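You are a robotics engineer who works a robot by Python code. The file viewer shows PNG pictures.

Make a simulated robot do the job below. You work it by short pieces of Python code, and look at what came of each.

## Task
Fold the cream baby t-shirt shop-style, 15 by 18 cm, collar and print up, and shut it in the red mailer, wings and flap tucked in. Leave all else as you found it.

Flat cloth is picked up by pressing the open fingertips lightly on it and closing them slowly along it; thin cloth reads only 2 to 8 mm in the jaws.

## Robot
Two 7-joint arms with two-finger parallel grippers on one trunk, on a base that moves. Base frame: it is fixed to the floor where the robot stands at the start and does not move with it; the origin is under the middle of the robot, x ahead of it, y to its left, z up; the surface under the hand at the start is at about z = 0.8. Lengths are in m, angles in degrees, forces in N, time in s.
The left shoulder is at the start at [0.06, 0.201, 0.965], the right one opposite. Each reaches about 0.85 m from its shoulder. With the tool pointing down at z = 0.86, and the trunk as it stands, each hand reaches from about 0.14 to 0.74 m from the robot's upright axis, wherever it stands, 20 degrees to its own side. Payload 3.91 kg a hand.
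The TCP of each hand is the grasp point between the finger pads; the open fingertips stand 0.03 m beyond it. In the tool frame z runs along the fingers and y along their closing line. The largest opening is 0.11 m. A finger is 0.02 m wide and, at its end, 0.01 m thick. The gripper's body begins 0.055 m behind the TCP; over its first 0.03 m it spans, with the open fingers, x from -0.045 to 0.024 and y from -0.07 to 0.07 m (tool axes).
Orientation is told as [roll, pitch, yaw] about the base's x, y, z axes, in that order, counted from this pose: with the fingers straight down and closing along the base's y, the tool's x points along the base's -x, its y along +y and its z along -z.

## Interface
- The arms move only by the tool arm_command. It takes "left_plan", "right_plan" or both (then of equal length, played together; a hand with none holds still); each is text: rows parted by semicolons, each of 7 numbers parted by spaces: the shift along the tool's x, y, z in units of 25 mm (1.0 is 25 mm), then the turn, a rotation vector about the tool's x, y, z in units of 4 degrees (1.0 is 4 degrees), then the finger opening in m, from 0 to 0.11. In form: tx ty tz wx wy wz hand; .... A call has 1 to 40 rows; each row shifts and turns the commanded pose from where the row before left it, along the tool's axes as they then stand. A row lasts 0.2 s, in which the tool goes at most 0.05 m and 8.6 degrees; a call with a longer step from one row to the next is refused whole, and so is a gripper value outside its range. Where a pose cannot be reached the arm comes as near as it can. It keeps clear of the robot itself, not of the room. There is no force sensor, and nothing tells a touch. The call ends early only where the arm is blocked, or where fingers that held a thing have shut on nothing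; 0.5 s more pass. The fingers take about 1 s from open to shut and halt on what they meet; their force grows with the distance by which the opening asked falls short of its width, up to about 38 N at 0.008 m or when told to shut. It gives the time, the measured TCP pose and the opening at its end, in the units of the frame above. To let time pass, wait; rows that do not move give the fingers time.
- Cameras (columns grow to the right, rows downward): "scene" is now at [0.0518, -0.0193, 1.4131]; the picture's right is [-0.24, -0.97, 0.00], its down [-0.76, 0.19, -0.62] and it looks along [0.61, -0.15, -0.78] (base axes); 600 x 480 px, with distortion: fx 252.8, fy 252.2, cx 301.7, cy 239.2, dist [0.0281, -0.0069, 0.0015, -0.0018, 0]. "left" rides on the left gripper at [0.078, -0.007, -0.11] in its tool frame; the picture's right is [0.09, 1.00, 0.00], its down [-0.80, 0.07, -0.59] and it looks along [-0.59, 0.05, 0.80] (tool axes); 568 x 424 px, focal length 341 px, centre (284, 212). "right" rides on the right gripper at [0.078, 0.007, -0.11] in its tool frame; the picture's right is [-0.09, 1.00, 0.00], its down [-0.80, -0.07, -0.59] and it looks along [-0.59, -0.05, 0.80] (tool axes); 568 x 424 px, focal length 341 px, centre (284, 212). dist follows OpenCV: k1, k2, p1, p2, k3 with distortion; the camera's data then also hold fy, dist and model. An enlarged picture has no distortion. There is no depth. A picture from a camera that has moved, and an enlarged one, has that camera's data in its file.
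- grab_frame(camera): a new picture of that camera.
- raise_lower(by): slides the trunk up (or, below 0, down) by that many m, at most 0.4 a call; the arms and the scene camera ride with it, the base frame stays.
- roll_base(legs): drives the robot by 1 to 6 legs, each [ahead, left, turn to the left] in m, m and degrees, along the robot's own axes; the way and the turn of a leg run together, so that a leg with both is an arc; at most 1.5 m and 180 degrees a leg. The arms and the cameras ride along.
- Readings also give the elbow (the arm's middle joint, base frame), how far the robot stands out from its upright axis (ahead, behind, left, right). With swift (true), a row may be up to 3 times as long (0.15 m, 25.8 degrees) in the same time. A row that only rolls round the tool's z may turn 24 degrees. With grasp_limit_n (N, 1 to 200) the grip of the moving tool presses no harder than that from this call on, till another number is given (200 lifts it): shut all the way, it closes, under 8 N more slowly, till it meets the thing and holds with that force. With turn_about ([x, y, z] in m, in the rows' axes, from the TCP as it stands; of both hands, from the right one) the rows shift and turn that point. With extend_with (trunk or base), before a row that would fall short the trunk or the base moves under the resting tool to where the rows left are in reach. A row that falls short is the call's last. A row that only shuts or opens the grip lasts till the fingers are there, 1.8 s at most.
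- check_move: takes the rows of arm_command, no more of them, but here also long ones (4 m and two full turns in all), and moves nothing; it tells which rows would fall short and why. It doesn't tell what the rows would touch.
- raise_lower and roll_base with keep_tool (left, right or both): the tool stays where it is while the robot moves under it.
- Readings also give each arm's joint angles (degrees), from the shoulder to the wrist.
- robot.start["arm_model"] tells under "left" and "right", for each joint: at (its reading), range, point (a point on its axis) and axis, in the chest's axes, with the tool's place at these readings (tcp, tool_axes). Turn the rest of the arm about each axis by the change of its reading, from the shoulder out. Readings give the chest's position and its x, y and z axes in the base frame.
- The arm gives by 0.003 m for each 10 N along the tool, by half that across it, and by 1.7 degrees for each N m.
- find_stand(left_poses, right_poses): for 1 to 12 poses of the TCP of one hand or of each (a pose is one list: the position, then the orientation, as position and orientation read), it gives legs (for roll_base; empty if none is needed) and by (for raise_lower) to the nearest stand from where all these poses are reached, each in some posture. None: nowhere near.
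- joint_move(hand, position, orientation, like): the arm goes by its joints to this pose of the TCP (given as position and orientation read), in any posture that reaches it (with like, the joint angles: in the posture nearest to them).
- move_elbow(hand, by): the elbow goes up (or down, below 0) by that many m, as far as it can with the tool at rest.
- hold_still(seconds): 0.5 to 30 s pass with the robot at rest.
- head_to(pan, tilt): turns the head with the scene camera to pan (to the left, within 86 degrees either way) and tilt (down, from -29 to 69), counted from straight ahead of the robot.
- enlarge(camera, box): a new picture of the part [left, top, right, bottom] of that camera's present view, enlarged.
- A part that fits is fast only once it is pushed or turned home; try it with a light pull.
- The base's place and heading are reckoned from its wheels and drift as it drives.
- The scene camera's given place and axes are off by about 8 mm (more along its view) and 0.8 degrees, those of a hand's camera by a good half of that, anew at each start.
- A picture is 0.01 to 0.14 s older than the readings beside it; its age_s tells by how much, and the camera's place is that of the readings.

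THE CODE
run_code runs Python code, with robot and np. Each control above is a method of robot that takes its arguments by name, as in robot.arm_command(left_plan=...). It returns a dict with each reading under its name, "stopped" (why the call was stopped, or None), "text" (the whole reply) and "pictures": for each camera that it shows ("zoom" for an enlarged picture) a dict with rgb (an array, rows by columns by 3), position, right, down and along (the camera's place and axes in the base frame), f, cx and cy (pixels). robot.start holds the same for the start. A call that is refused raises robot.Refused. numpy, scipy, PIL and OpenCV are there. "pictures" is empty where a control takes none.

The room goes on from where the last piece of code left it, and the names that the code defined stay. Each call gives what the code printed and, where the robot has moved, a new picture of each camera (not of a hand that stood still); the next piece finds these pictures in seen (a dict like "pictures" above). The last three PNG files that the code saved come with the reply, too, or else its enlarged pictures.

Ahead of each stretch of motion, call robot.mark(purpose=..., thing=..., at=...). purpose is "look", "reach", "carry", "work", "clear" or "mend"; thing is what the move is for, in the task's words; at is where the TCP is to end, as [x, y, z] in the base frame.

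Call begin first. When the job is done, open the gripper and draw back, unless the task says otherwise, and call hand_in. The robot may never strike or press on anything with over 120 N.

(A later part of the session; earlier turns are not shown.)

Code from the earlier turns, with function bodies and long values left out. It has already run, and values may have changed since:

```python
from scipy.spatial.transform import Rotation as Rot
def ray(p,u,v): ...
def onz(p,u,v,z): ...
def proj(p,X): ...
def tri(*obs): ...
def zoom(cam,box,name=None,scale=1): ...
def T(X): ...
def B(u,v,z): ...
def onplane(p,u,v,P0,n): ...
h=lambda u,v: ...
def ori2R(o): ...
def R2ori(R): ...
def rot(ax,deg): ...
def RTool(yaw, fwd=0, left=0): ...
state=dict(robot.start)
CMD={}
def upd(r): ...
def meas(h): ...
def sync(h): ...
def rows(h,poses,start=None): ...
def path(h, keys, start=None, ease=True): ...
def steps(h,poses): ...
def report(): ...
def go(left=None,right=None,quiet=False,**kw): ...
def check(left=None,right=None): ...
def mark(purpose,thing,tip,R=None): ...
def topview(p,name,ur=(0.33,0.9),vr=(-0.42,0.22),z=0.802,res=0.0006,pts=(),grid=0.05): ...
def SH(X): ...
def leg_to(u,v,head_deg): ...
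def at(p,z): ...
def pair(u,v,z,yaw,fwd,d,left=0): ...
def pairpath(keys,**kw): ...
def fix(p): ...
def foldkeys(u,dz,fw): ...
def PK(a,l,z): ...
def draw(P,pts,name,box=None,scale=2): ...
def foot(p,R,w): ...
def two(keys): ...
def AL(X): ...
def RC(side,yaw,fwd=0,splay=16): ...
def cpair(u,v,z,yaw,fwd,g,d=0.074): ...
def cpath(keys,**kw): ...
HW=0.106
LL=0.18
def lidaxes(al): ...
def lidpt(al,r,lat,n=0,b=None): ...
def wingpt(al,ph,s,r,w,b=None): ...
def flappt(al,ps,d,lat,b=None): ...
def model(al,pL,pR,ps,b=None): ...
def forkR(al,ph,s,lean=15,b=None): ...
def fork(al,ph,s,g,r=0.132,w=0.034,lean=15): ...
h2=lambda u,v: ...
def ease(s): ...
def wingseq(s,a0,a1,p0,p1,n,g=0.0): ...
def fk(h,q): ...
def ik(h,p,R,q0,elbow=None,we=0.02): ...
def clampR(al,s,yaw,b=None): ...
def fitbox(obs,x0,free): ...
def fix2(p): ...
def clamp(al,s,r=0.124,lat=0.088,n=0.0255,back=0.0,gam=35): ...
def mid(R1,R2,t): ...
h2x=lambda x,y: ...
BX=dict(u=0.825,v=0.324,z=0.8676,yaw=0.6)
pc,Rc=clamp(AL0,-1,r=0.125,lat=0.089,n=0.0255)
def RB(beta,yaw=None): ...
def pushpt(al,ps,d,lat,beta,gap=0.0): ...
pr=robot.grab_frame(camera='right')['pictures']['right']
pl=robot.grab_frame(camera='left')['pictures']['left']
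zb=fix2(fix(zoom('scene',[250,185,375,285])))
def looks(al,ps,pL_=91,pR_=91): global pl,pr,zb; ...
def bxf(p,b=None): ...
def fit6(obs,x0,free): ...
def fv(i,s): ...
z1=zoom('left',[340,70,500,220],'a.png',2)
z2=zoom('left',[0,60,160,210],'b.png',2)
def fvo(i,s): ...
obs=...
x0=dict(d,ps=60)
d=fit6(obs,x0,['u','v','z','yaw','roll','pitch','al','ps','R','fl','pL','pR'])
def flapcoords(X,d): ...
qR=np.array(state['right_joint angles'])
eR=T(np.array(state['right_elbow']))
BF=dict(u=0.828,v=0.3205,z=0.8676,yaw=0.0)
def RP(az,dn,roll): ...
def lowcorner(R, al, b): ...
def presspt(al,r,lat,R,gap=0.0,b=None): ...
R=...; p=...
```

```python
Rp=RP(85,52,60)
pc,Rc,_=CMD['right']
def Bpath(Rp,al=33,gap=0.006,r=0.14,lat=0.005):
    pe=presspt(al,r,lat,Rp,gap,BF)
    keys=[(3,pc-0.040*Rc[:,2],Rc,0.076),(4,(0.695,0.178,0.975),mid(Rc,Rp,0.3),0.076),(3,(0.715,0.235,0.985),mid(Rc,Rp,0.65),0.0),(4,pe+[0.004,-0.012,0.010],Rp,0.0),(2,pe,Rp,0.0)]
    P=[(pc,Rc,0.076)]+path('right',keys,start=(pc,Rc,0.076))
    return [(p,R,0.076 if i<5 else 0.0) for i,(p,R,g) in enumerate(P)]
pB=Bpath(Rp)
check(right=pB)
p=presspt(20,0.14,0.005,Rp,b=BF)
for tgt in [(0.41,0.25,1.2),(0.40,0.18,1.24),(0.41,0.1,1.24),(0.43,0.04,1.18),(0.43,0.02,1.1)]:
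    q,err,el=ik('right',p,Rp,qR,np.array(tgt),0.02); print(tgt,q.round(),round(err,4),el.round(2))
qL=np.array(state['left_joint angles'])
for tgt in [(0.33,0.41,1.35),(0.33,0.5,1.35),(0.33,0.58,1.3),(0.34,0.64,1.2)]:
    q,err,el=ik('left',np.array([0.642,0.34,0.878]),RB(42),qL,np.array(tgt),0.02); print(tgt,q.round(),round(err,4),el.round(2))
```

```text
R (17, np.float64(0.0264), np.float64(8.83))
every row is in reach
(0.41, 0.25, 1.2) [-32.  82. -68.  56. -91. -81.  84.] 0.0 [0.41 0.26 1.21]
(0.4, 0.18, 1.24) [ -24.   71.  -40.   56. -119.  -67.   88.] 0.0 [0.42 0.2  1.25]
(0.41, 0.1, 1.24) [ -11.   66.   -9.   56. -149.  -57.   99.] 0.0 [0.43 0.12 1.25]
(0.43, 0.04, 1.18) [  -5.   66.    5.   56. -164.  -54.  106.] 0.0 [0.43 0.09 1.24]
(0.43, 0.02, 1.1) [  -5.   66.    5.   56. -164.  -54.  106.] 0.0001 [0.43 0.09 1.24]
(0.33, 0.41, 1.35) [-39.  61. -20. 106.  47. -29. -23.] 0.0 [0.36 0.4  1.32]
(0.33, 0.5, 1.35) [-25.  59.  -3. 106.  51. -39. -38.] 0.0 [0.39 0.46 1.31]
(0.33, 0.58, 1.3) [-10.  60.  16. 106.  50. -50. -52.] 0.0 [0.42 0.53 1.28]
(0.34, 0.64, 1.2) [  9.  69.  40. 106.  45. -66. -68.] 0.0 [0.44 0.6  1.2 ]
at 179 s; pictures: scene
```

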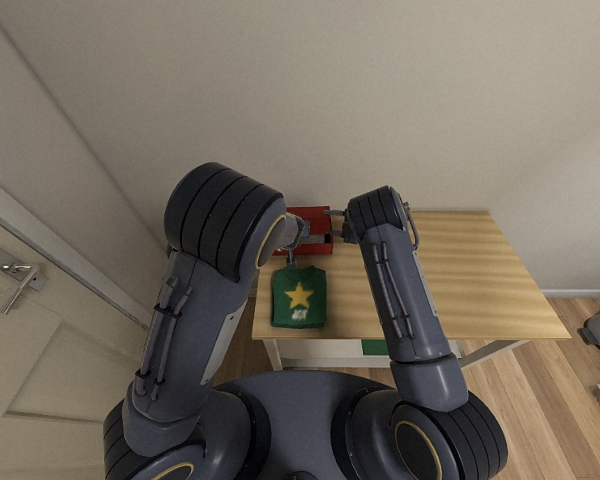

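```python
def Bpath(Rp,al=33,gap=0.006,r=0.14,lat=0.005):
    pe=presspt(al,r,lat,Rp,gap,BF)
    keys=[(3,pc-0.040*Rc[:,2],Rc,0.076),(4,(0.697,0.180,0.972),mid(Rc,Rp,0.3),0.076),(4,(0.720,0.235,0.985),mid(Rc,Rp,0.68),0.0),(4,pe+[0.004,-0.014,0.010],Rp,0.0),(2,pe,Rp,0.0)]
    P=[(pc,Rc,0.076)]+path('right',keys,start=(pc,Rc,0.076))
    return [(p,R,0.076 if i<4 else 0.0) for i,(p,R,g) in enumerate(P)]
pB=Bpath(Rp); print(steps('right',pB))
def lidco(X,al,b):
    o=lidpt(al,0,0,0,b); return np.array([(X-o)@(lidpt(al,1,0,0,b)-o),(X-o)@(lidpt(al,0,1,0,b)-o),(X-o)@(lidpt(al,0,0,1,b)-o)])
for i,(p,R,g) in enumerate(pB):
    gg=float(np.interp(i,[0,6,11],[0.076,0.076,0.0]))
    pts=[p+x*R[:,0]+s*(gg/2+t)*R[:,1] for x in(-.01,.01) for s in(1,-1) for t in(0,0.011)]
    C=np.array([lidco(X,34,BF) for X in pts]); print(i,p.round(3),round(gg,3),'max lat',C[:,1].max().round(3),'max n',C[:,2].max().round(3))
def cornerpt(al,ps,d,lat,beta,gap=0.0,b=None):
    R=RB(beta,(b or BX)['yaw']); o=flappt(al,0,0,0,b); m=flappt(al,ps-90,1,0,b)-o
    return flappt(al,ps,d,lat,b)+m*(0.0015+gap)+0.0092*R[:,0],R
seq=[(30,55,0.046),(27,70,0.046),(24,88,0.045),(20,103,0.043),(13,101,0.034)]
Lk=[(CMD['left'][0],CMD['left'][1],0.0)]*len(pB)+[cornerpt(al,ps,d_,0.01,42,b=BF)+(0.045,) for al,ps,d_ in seq]
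Rk=pB+[(presspt(al,0.14,0.005,Rp,b=BF),Rp,0.0) for al,ps,d_ in seq]
Lk+=[(np.array([0.60,0.35,0.92]),RB(40),0.045)]*2; Rk+=[(presspt(al,0.14,0.005,Rp,b=BF),Rp,0.0) for al in(8,-1)]
for l in Lk[-7:]: print(l[0])
check(left=Lk,right=Rk)
```

```text
(18, np.float64(0.0251), np.float64(7.35))
0 [0.708 0.234 0.917] 0.076 max lat -0.081 max n 0.075
1 [0.703 0.227 0.919] 0.076 max lat -0.088 max n 0.076
2 [0.694 0.213 0.923] 0.076 max lat -0.102 max n 0.077
3 [0.689 0.201 0.929] 0.076 max lat -0.114 max n 0.075
4 [0.69  0.194 0.939] 0.076 max lat -0.121 max n 0.068
5 [0.692 0.187 0.951] 0.076 max lat -0.127 max n 0.056
6 [0.694 0.182 0.964] 0.076 max lat -0.131 max n 0.045
7 [0.697 0.18  0.972] 0.061 max lat -0.132 max n 0.028
8 [0.702 0.186 0.977] 0.046 max lat -0.126 max n 0.014
9 [0.708 0.199 0.981] 0.03 max lat -0.112 max n -0.001
10 [0.715 0.217 0.984] 0.015 max lat -0.094 max n -0.014
11 [0.72  0.235 0.985] 0.0 max lat -0.077 max n -0.024
12 [0.723 0.255 0.983] 0.0 max lat -0.056 max n -0.024
13 [0.726 0.279 0.977] 0.0 max lat -0.032 max n -0.022
14 [0.728 0.301 0.97 ] 0.0 max lat -0.01 max n -0.018
15 [0.729 0.316 0.964] 0.0 max lat 0.006 max n -0.013
16 [0.727 0.325 0.958] 0.0 max lat 0.015 max n -0.007
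17 [0.725 0.33  0.954] 0.0 max lat 0.02 max n -0.003
[0.6236 0.3305 0.9327]
[0.6268 0.3305 0.9122]
[0.6363 0.3305 0.8942]
[0.646  0.3305 0.8798]
[0.6438 0.3305 0.8673]
[0.6  0.35 0.92]
[0.6  0.35 0.92]
L (25, np.float64(0.071), np.float64(6.03))
R (25, np.float64(0.0251), np.float64(7.35))
every row is in reach
at 179 s; pictures: scene
```

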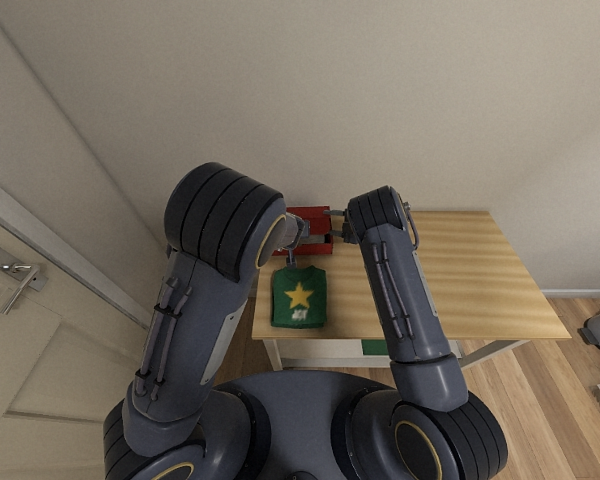

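```python
pB1=[(pc,Rc,0.076)]+path('right',[(3,pc-0.040*Rc[:,2],Rc,0.076)],start=(pc,Rc,0.076))
mark('clear','red mailer lid',pB1[-1][0],Rc)
go(right=pB1,grasp_limit_n=200)
BX=dict(BF)
looks(31,55)
```

```text
t 181.2
left tip [0.6402 0.347  0.9569] err [-0.0008 -0.0003  0.0019] rot err [-0.1 -0.2  0.2] grip 0.0 q [-53.3, 52.4, -37.8, 105.4, 93.1, -8.3, -66.4] elbow [0.28 0.39 1.37]
right tip [0.6886 0.2002 0.9317] err [-0.0008 -0.0006  0.0022] rot err [0.1 0.  0.1] grip 0.0761 q [-16.2, 71.1, -54.6, 86.0, -66.1, -87.1, -20.6] elbow [0.43 0.16 1.24]
at 181 s; pictures: scene, right, a.png, b.png, c.png
```

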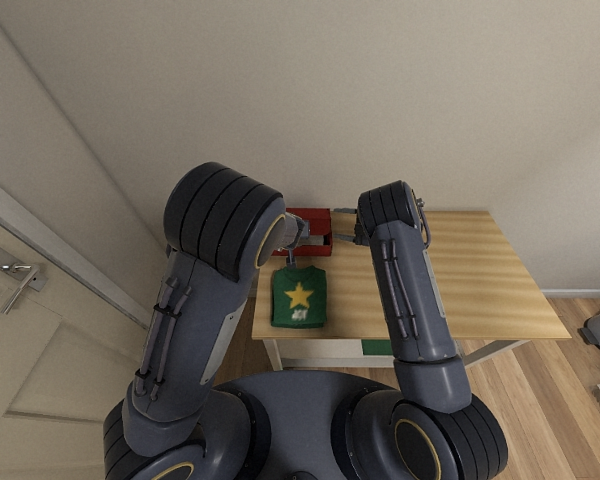

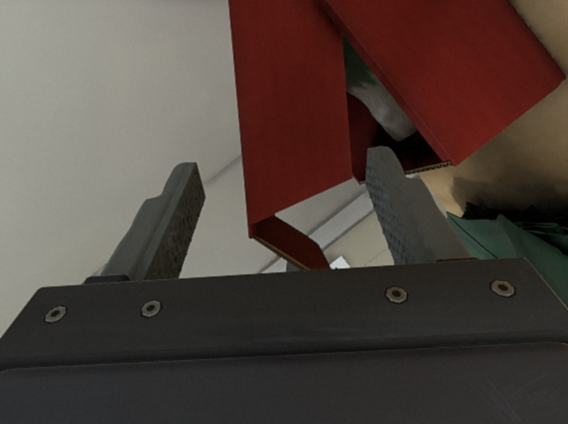

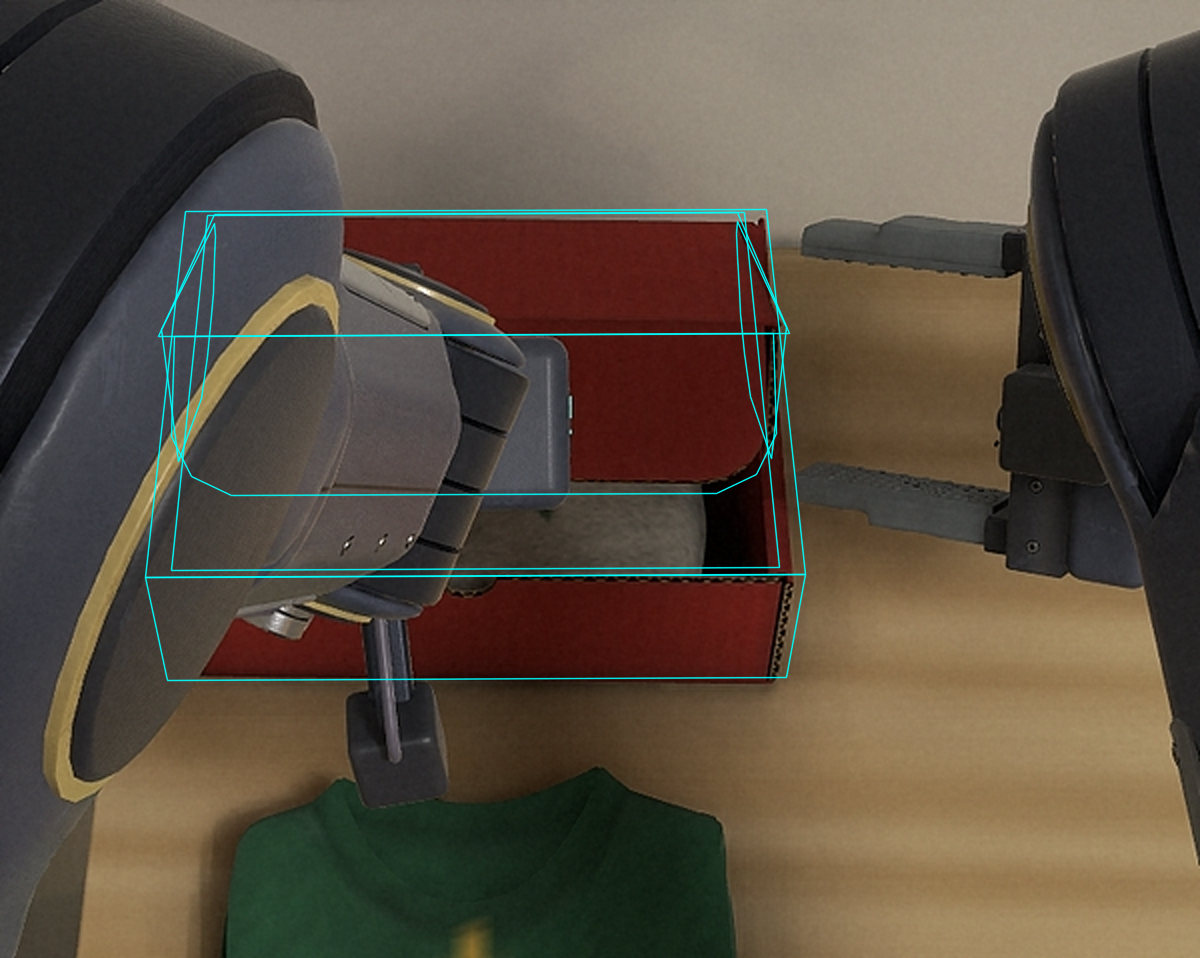

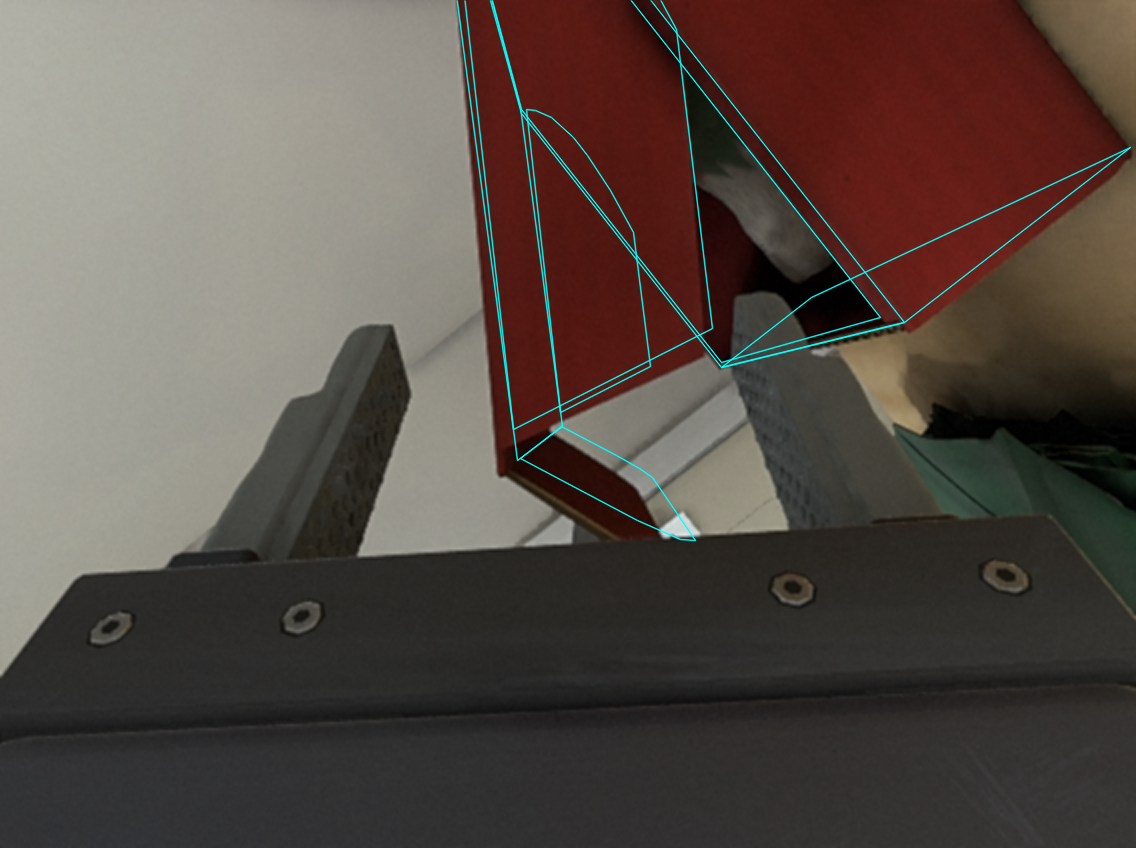

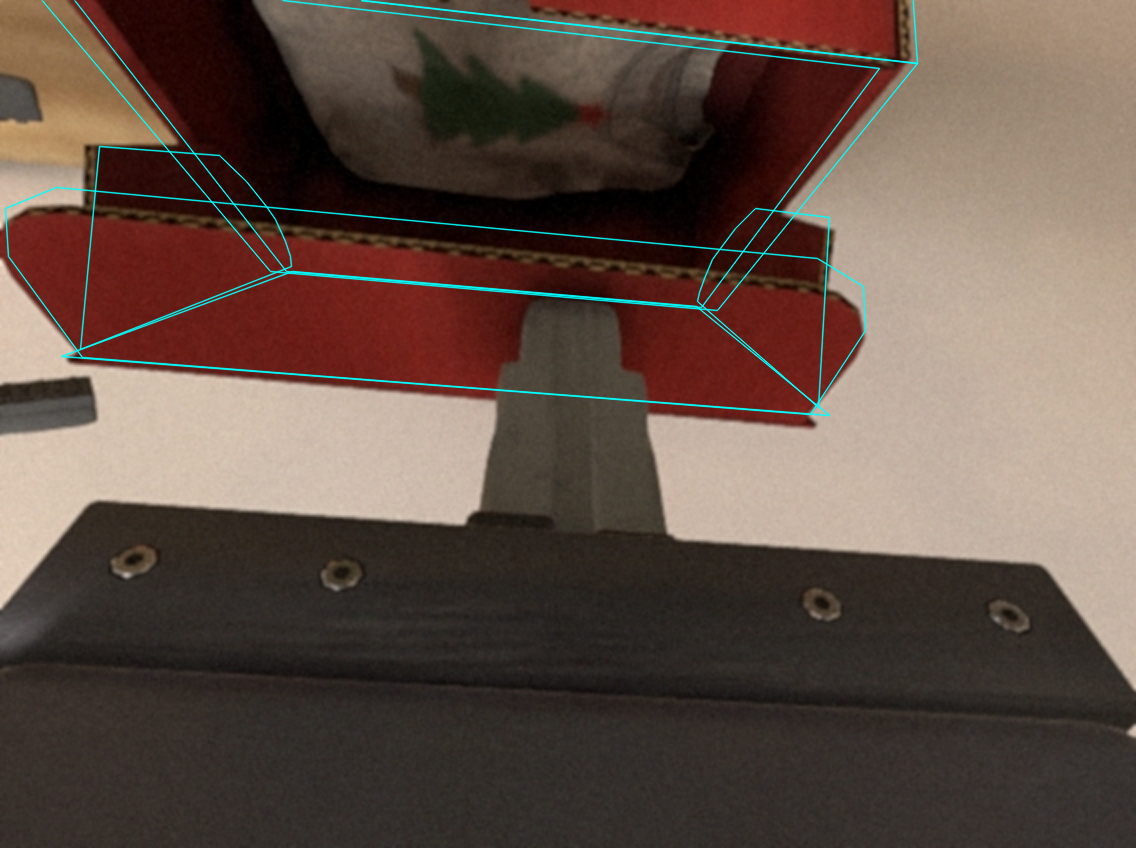

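```python
z1=zoom('left',[340,70,500,220],'a.png',2)
z2=zoom('left',[0,50,160,200],'b.png',2)
z3=zoom('right',[220,150,380,290],'c.png',2)
```

```text
at 181 s; pictures: a.png, b.png, c.png
```

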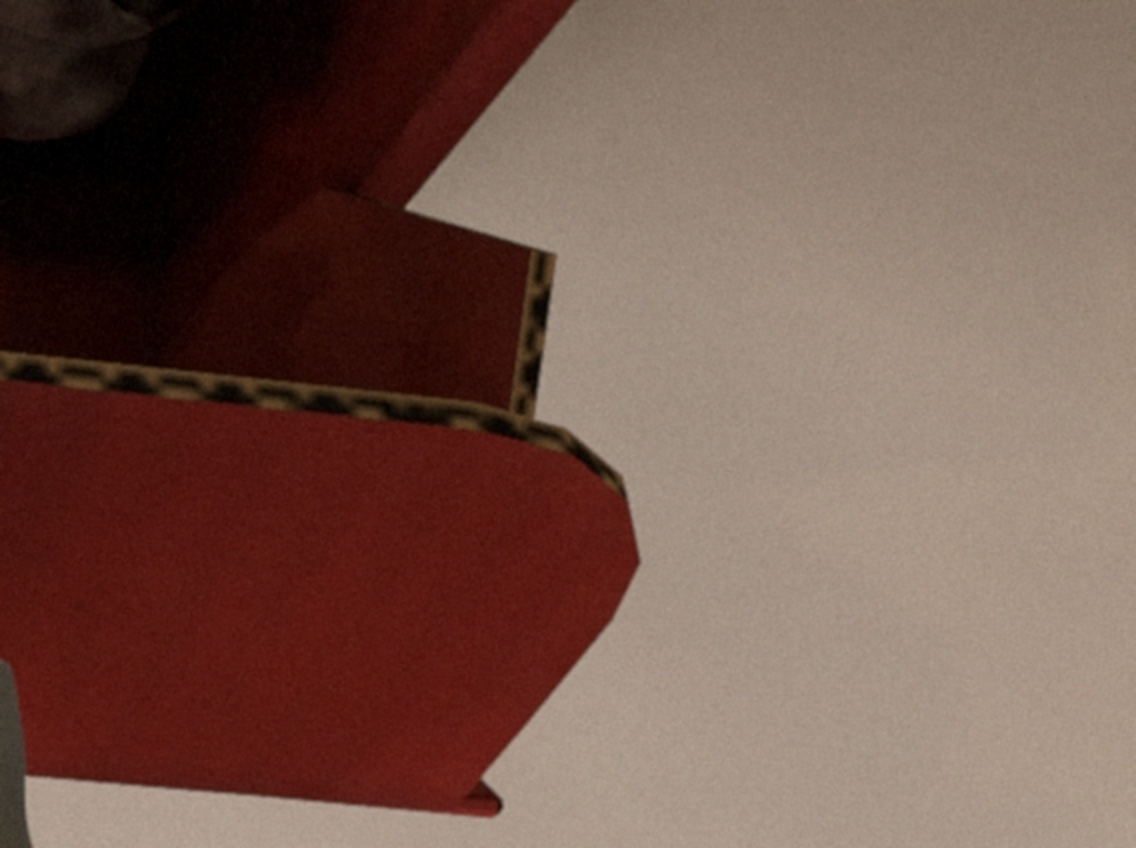

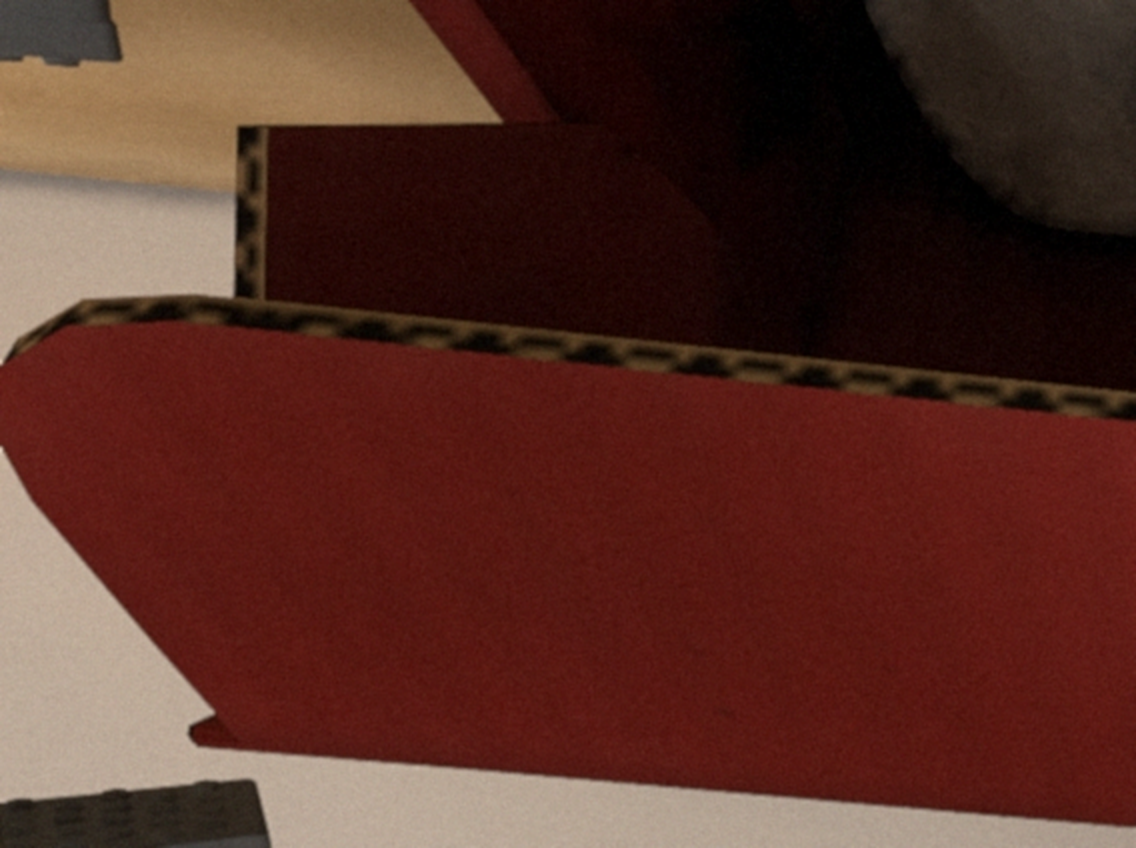

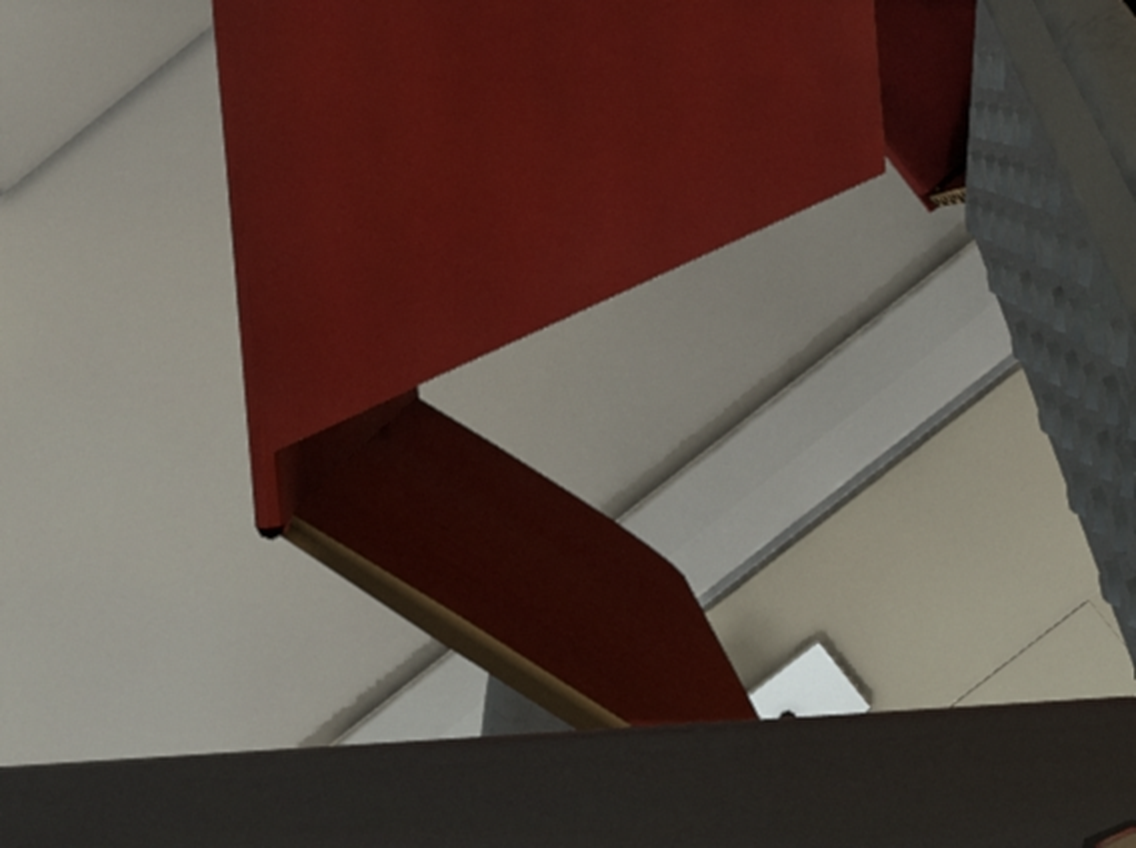

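```python
obs=[(z1,lambda d,b:lidpt(d['al'],LL,HW,0,b),h2x(497,805)),(z2,lambda d,b:lidpt(d['al'],LL,-HW,0,b),h2x(193,735)),
 (z1,lambda d,b:wingpt(d['al'],d['pL'],1,0.155,0.0535,b),h2x(543,252)),(z2,lambda d,b:wingpt(d['al'],d['pR'],-1,0.155,0.0535,b),h2x(252,127)),
 (z3,lambda d,b:wingpt(d['al'],d['pR'],-1,0.155,0.0535,b),h2x(885,170)),(z3,lambda d,b:lidpt(d['al'],LL,-HW,0,b),h2x(268,528))]
for i,xy in enumerate([(612,620),(639,562),(625,497),(567,452),(468,432)]): obs.append((z1,fvo(i,1),h2x(*xy)))
for i,xy in [(0,(32,498)),(3,(70,325)),(4,(178,322))]: obs.append((z2,fvo(i,-1),h2x(*xy)))
obs+=[(zb,lambda d,b:bxf((0.002,-0.116,-0.003),b),h2x(765,219)),(zb,lambda d,b:bxf((-0.185,-0.116,-0.003),b),h2x(800,577)),(zb,lambda d,b:bxf((-0.185,-0.116,-0.0676),b),h2x(783,682)),
 (pr,lambda d,b:bxf((-0.185,-0.116,-0.003),b),h2x(911,332)),(pr,lambda d,b:bxf((-0.185,-0.116,-0.0676),b),h2x(1130,158)),(pl,lambda d,b:bxf((-0.185,0.116,-0.003),b),h2x(912,62)),(z3,lambda d,b:bxf((-0.185,0.116,-0.003),b),h2x(931,209))]
x0=dict(d,ps=52,roll=0,pitch=0,z=0.8676,al=33)
d=fit6(obs,x0,['u','v','z','yaw','roll','pitch','al','ps','pL','pR'])
d=fit6(obs,x0,['u','v','z','yaw','al','ps','pL','pR'])
p,R=meas('left')
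print('crease',lidpt(d['al'],LL,0.025,0,d))
for s in(1,-1): print(flapcoords(p+s*0.01*R[:,0],d))
```

```text
{'u': 0.8274, 'v': 0.3189, 'z': 0.8663, 'yaw': -0.6726, 'al': 31.1914, 'ps': 55.4274, 'roll': 0.2373, 'pitch': 1.4063, 'R': 0.0216, 'fl': 0.0548, 'fw': 0.1005, 'pL': 90.5315, 'pR': 90.4258} [ 2.4  1.2 -2.8  1.7 -0.1  0.7 -0.1  2.7  0.4 -3.   1.6 -2.9  0.6 -0.2
  0.5 -0.7  0.4 -0.4  0.4 -0.8  1.  -1.2 -0.7  1.4 -0.6  0.3 -0.5 -0.1
 -0.3  0.8 -0.7  0.6 -0.7  1.5 -1.5 -0.6  2.   0.5 -0.5  1.7 -0.1 -1.4]
{'u': 0.828, 'v': 0.3181, 'z': 0.8694, 'yaw': -1.0547, 'al': 31.6592, 'ps': 55.1818, 'roll': 0.0, 'pitch': 0.0, 'R': 0.0216, 'fl': 0.0548, 'fw': 0.1005, 'pL': 90.5773, 'pR': 90.5024} [ 3.1  1.4 -3.7  2.5 -0.1  1.2 -0.3  3.3 -0.  -1.8  1.9 -1.   1.4 -0.3
  1.3 -0.9  1.3 -0.7  1.3 -1.   1.9 -1.4 -1.3  1.6 -0.8  0.1 -0.5 -0.3
  0.9 -1.8 -1.1  1.2 -1.   0.8 -0.8 -1.2  1.7 -1.8 -1.2  1.   0.4 -3.7]
crease [0.6753 0.3459 0.9639]
[0.0445 0.0252 0.0043]
[0.0255 0.0258 0.0108]
at 181 s; pictures: none, as the robot has not moved
```

```python
BX=dict(u=0.8285,v=0.319,z=0.8665,yaw=-0.8); BF=dict(BX)
RLAT=0.012; RR=0.14; LLAT=0.021
Rp=RP(85,52,60)
ps_,Rs_,_=CMD['right']
pe=presspt(32,RR,RLAT,Rp,0.004)
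keys=[(4,(0.699,0.178,0.980),mid(Rc,Rp,0.3),0.0),(4,(0.723,0.232,0.995),mid(Rc,Rp,0.68),0.0),(4,pe+[0.005,-0.014,0.013],Rp,0.0),(2,pe,Rp,0.0),(4,presspt(29,RR,RLAT,Rp),Rp,0.0)]
pR=[(p,R,0.0) for p,R,g in path('right',keys)]
for i,(p,R,g) in enumerate(pR):
    gg=float(np.interp(i,[0,2,8],[0.076,0.076,0.0]))
    pts=[p+x*R[:,0]+s*(gg/2+t)*R[:,1] for x in(-.01,.01) for s in(1,-1) for t in(0,0.011)]
    C=np.array([lidco(X,32,BX) for X in pts]); print(i,p.round(3),round(gg,3),'max lat',C[:,1].max().round(3),'max n',C[:,2].max().round(3))
pl0,Rl0,_=CMD['left']
lk=[(2,)+cornerpt(31.0,55,0.036,0.024,46,0.0115)+(0.0,),(3,)+cornerpt(29,55,0.049,LLAT,44,0.006)+(0.0,)]
tail=path('left',lk)
pL=[(pl0,Rl0,0.0)]*(len(pR)-len(tail))+tail
for l in tail: print(l[0])
check(left=pL,right=pR)
```

```text
0 [0.69  0.197 0.936] 0.076 max lat -0.117 max n 0.063
1 [0.693 0.189 0.952] 0.076 max lat -0.125 max n 0.048
2 [0.696 0.182 0.969] 0.076 max lat -0.132 max n 0.032
3 [0.699 0.178 0.98 ] 0.063 max lat -0.135 max n 0.014
4 [0.704 0.183 0.986] 0.051 max lat -0.129 max n -0.0
5 [0.712 0.197 0.99 ] 0.038 max lat -0.115 max n -0.015
6 [0.719 0.214 0.994] 0.025 max lat -0.097 max n -0.027
7 [0.723 0.232 0.995] 0.013 max lat -0.079 max n -0.036
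8 [0.725 0.254 0.991] 0.0 max lat -0.057 max n -0.039
9 [0.727 0.281 0.982] 0.0 max lat -0.03 max n -0.033
10 [0.728 0.306 0.971] 0.0 max lat -0.004 max n -0.024
11 [0.728 0.323 0.962] 0.0 max lat 0.013 max n -0.017
12 [0.726 0.332 0.955] 0.0 max lat 0.022 max n -0.01
13 [0.723 0.337 0.949] 0.0 max lat 0.027 max n -0.003
14 [0.721 0.337 0.946] 0.0 max lat 0.027 max n 0.001
15 [0.719 0.337 0.943] 0.0 max lat 0.027 max n 0.004
16 [0.718 0.337 0.94 ] 0.0 max lat 0.027 max n 0.007
17 [0.717 0.337 0.94 ] 0.0 max lat 0.027 max n 0.008
[0.6366 0.3467 0.9534]
[0.6298 0.3458 0.95  ]
[0.6245 0.3447 0.944 ]
[0.6197 0.3435 0.9362]
[0.6177 0.3429 0.9324]
L (18, np.float64(0.0096), np.float64(1.39))
R (18, np.float64(0.0289), np.float64(7.35))
every row is in reach
at 181 s; pictures: scene
```

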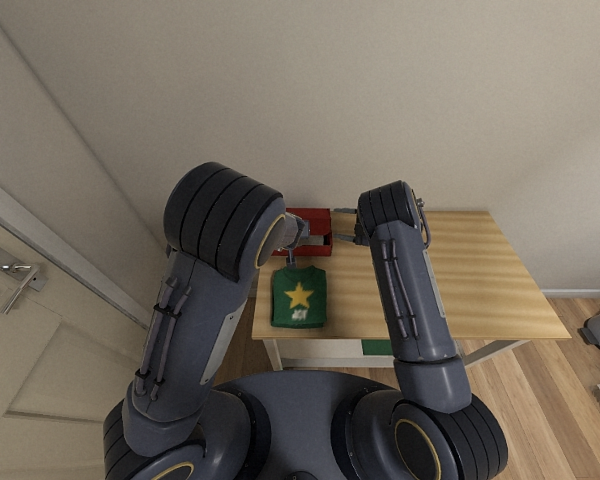

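```python
mark('reach','red mailer lid',pR[-1][0],Rp)
go(left=pL,right=pR)
looks(29,55)
```

```text
t 185.1
left tip [0.6171 0.3433 0.9343] err [-0.0005  0.0004  0.0019] rot err [ 0.3 -0.1  0.3] grip 0.0 q [-44.7, 50.4, -23.0, 112.1, 57.8, -23.6, -35.7] elbow [0.31 0.42 1.37]
right tip [0.716  0.3365 0.9418] err [-0.0012 -0.0003  0.0022] rot err [-0.2  0.1  0.1] grip 0.0 q [-31.1, 79.8, -66.0, 52.3, -95.1, -80.7, 88.1] elbow [0.41 0.25 1.22]
at 185 s; pictures: scene, right, left, a.png, b.png, c.png
```

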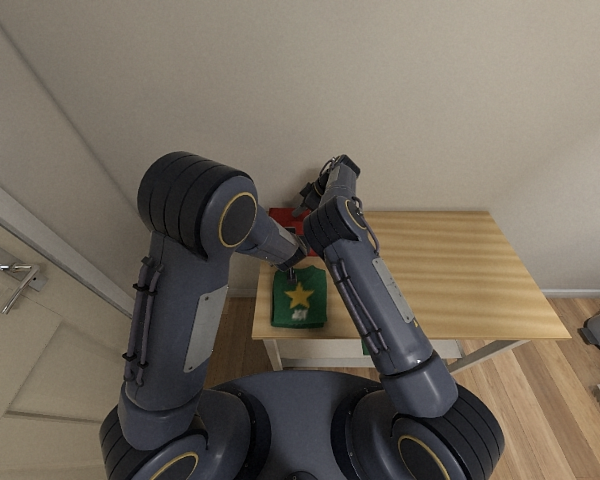

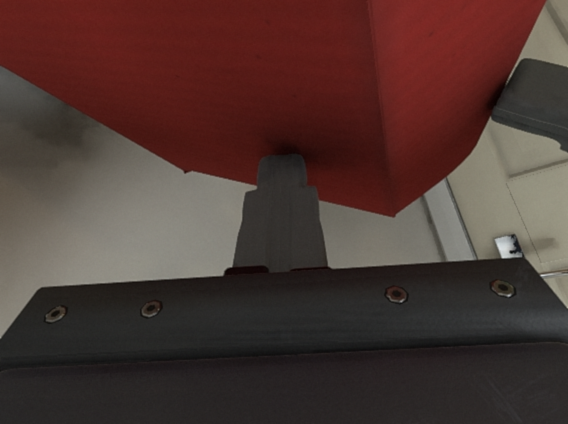

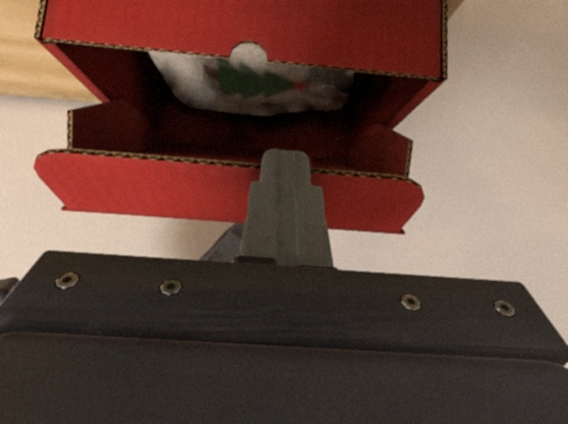

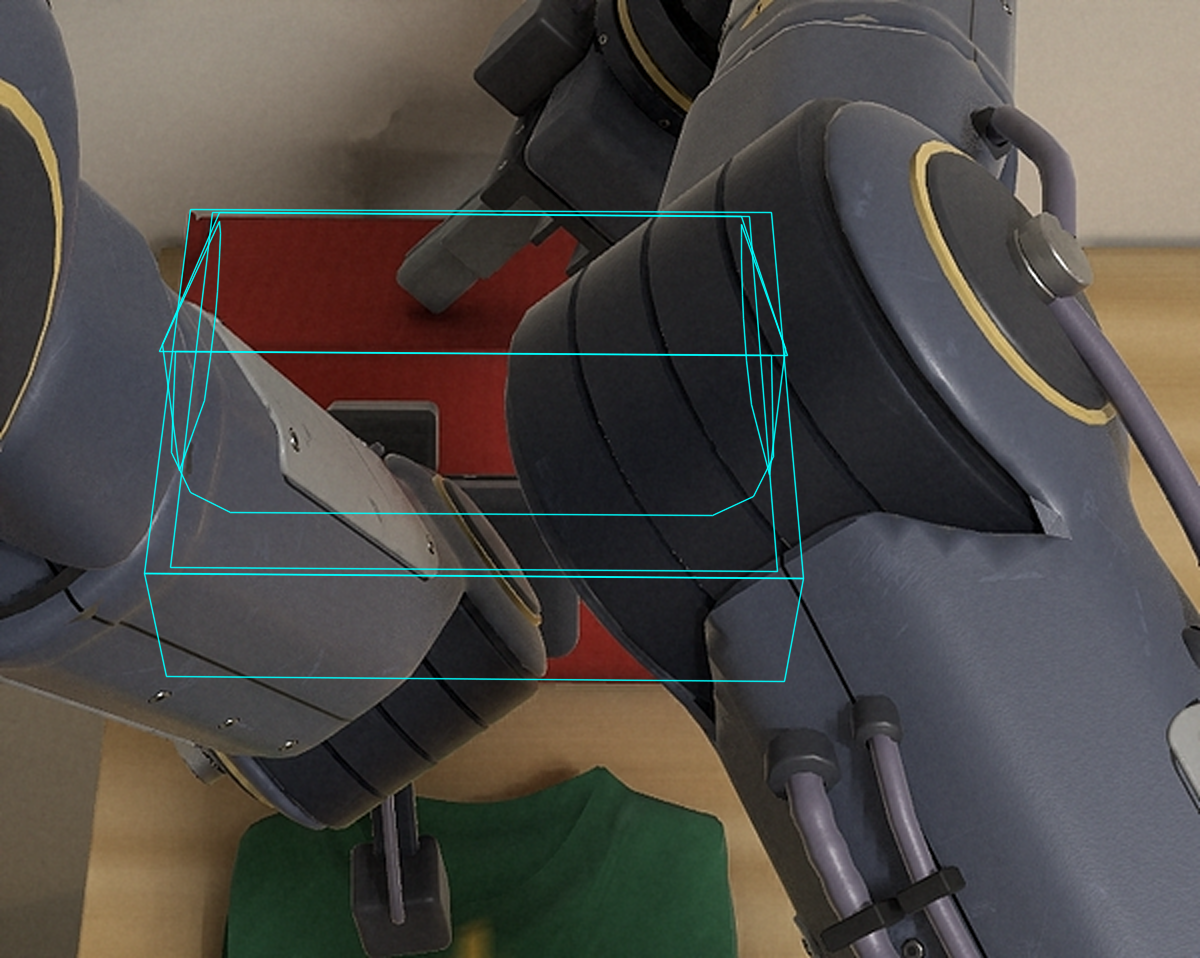

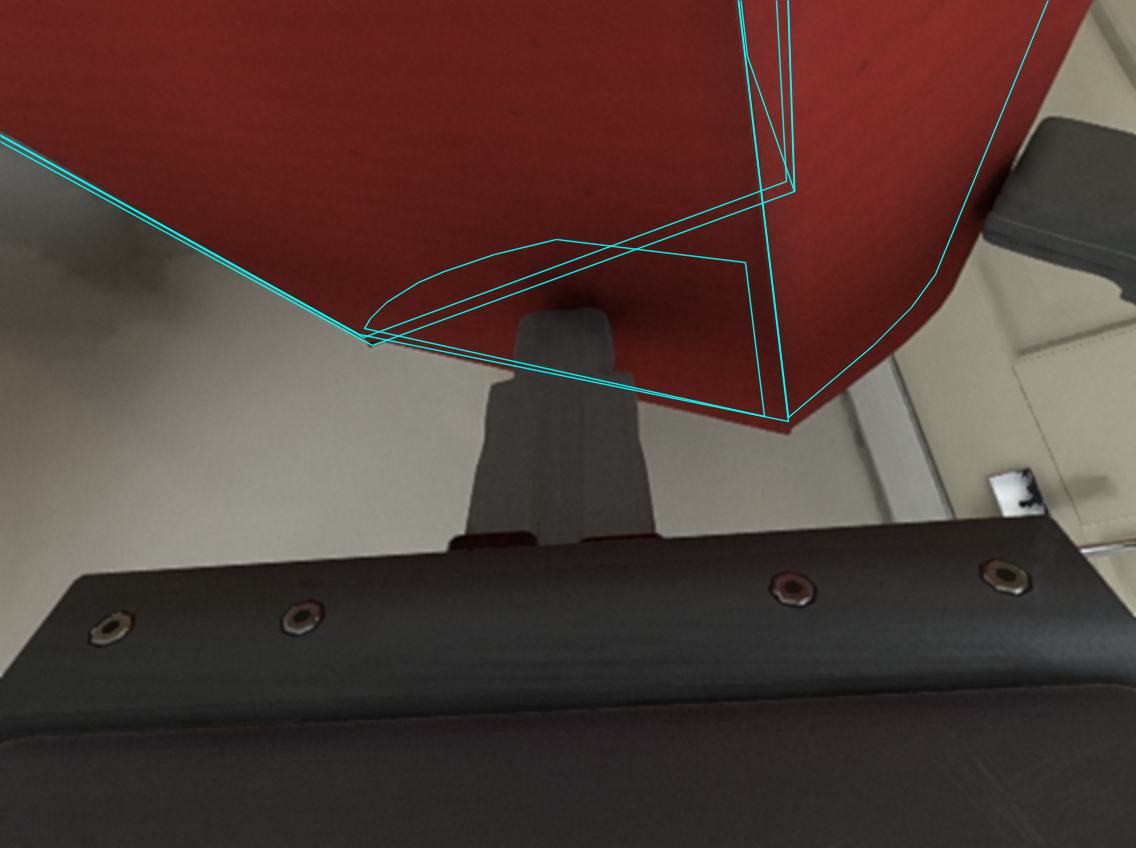

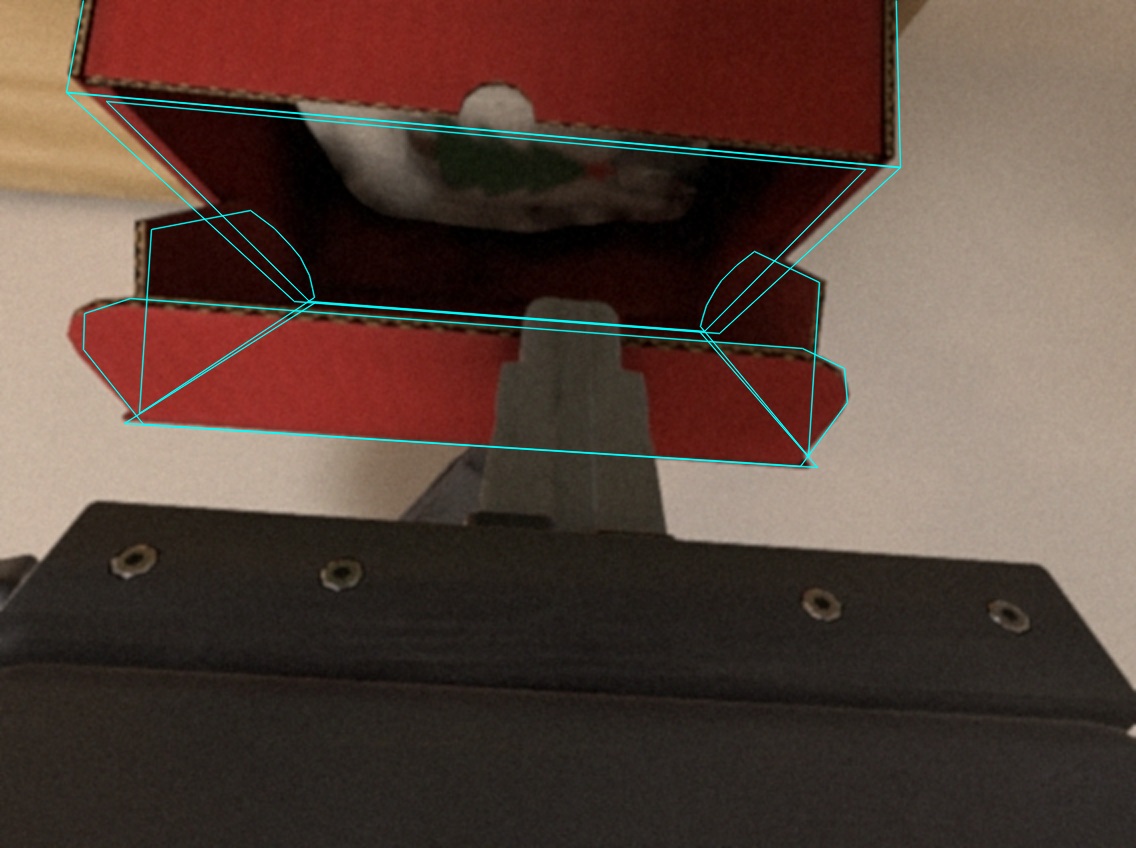

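```python
def tipbox(h):
    p,R=meas(h); return [[p+x*R[:,0]+y*R[:,1] for x,y in[(-.01,-.01),(.01,-.01),(.01,.01),(-.01,.01)]]]
z3=zoom('right',[380,0,568,230],'c0.png',2)
draw(z3,model(29,90.5,90.5,55)+tipbox('left'),'c.png')
z1=zoom('left',[340,50,500,250],'a.png',2)
z2=zoom('left',[0,20,160,220],'b.png',2)
```

```text
at 185 s; pictures: c.png, a.png, b.png
```

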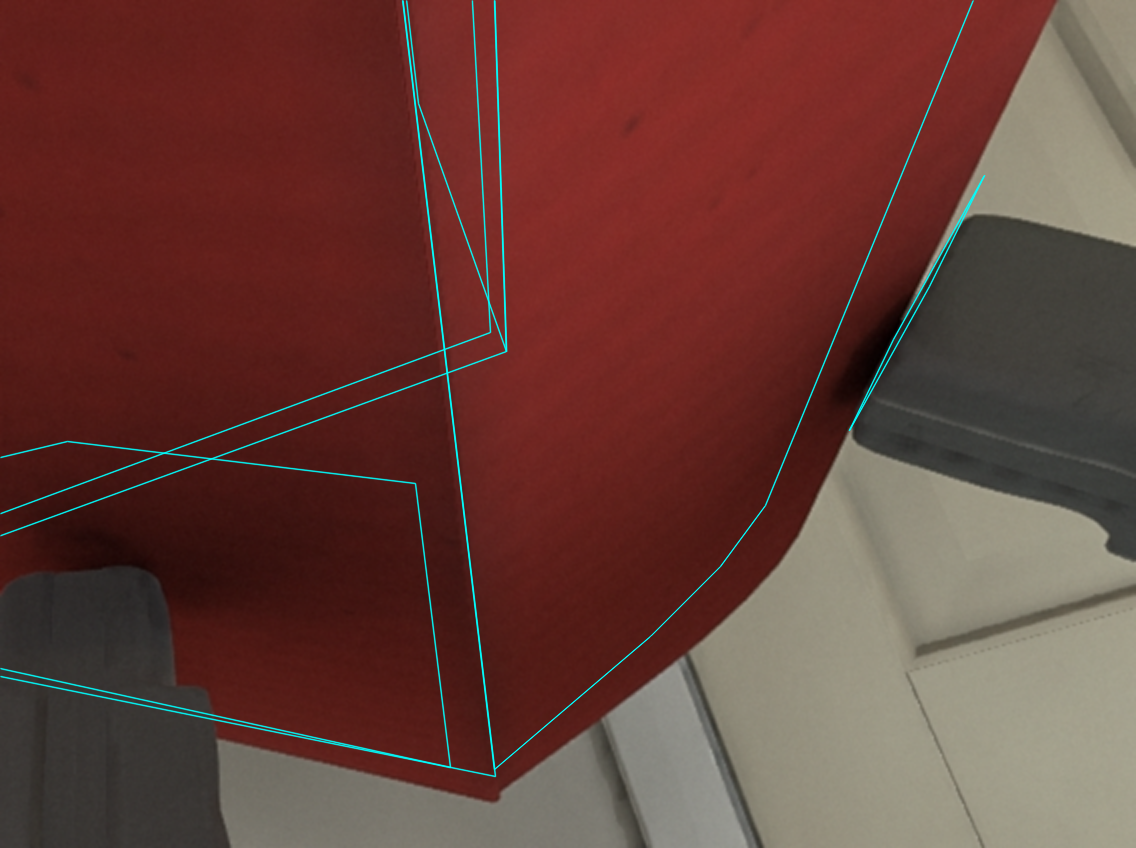

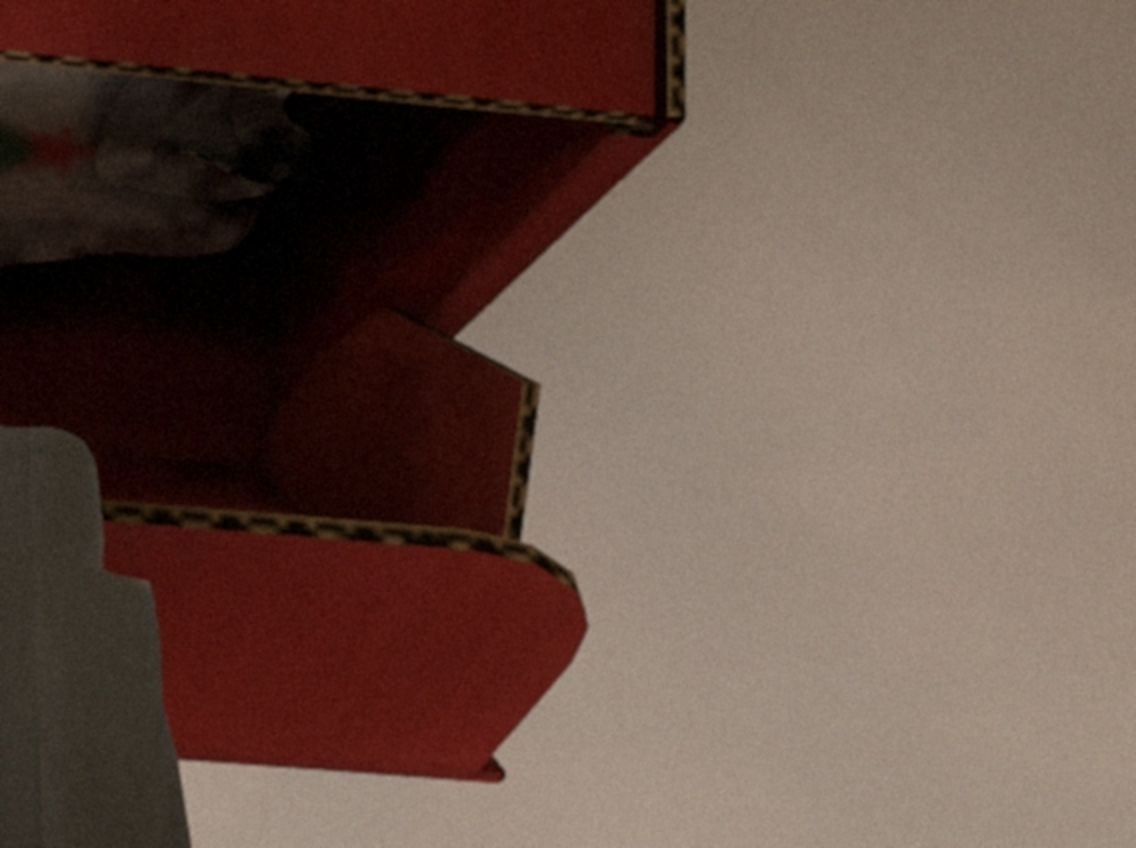

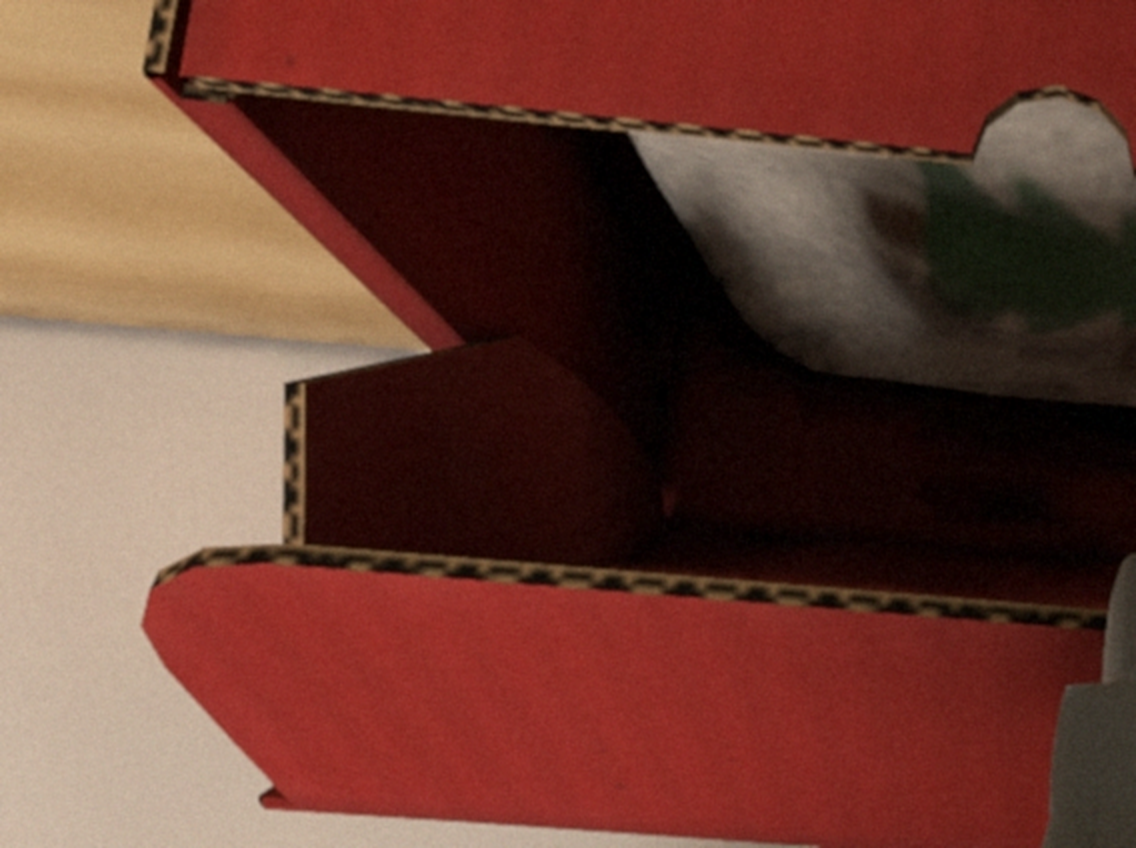

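```python
obs=[(z1,lambda d,b:lidpt(d['al'],LL,0.1075,0,b),h2x(501,774)),(z2,lambda d,b:lidpt(d['al'],LL,-0.1075,0,b),h2x(263,799)),
 (z1,lambda d,b:wingpt(d['al'],d['pL'],1,0.155,0.0535,b),h2x(531,381)),(z2,lambda d,b:wingpt(d['al'],d['pR'],-1,0.155,0.0535,b),h2x(296,383)),
 (z3,lambda d,b:lidpt(d['al'],LL,0.1075,-0.001,b),h2x(496,799)),(z3,fvo(4,1),h2x(798,537)),(z3,fvo(3,1),h2x(778,566))]
for i,xy in enumerate([(572,662),(588,626),(576,590),(532,562),(452,549)]): obs.append((z1,fvo(i,1),h2x(*xy)))
for i,xy in enumerate([(166,668),(142,626),(152,590),(200,566),(280,564)]): obs.append((z2,fvo(i,-1),h2x(*xy)))
obs+=[(z1,lambda d,b:bxf((-0.185,0.117,-0.003),b),h2x(684,120)),(z2,lambda d,b:bxf((-0.185,-0.117,-0.003),b),h2x(146,73)),(pr,lambda d,b:bxf((0.002,0.117,-0.003),b),h2x(368,346))]
x0=dict(d,ps=52,al=29)
d=fit6(obs,x0,['u','v','z','yaw','roll','pitch','al','ps','pL','pR'])
p,R=meas('left')
print('crease',lidpt(d['al'],LL,0.021,0,d),'model',lidpt(29,LL,0.021,0),'rim',bxf((-0.185,0.021,-0.003),d))
for s in(1,-1): print(flapcoords(p+s*0.01*R[:,0],d))
p,R=meas('right'); print(lidco(p+lowcorner(R,29,BX),d['al'],d))
```

```text
{'u': 0.8296, 'v': 0.3194, 'z': 0.867, 'yaw': -0.5352, 'al': 29.0826, 'ps': 51.2335, 'roll': 0.7621, 'pitch': -0.6291, 'R': 0.0216, 'fl': 0.0548, 'fw': 0.1005, 'pL': 89.8142, 'pR': 88.3338} [ 3.1  0.9 -2.9 -1.  -0.2  1.6 -0.   0.6 -0.1 -3.  -1.9 -2.8 -1.6 -3.
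 -0.1  1.2 -0.1  1.3 -0.2  1.4  0.1  1.5  2.   1.3  0.2 -0.1  0.2  0.1
  0.1  0.3 -0.6  0.6 -1.9  0.4 -0.3  0.3  2.4  0.2  0.7 -1.4]
crease [0.6715 0.3407 0.953 ] model [0.6714 0.3422 0.9538] rim [0.6448 0.3422 0.8623]
[ 0.0666  0.0227 -0.0002]
[0.0483 0.0229 0.0077]
[ 0.1427  0.0128 -0.0032]
at 185 s; pictures: none, as the robot has not moved
```

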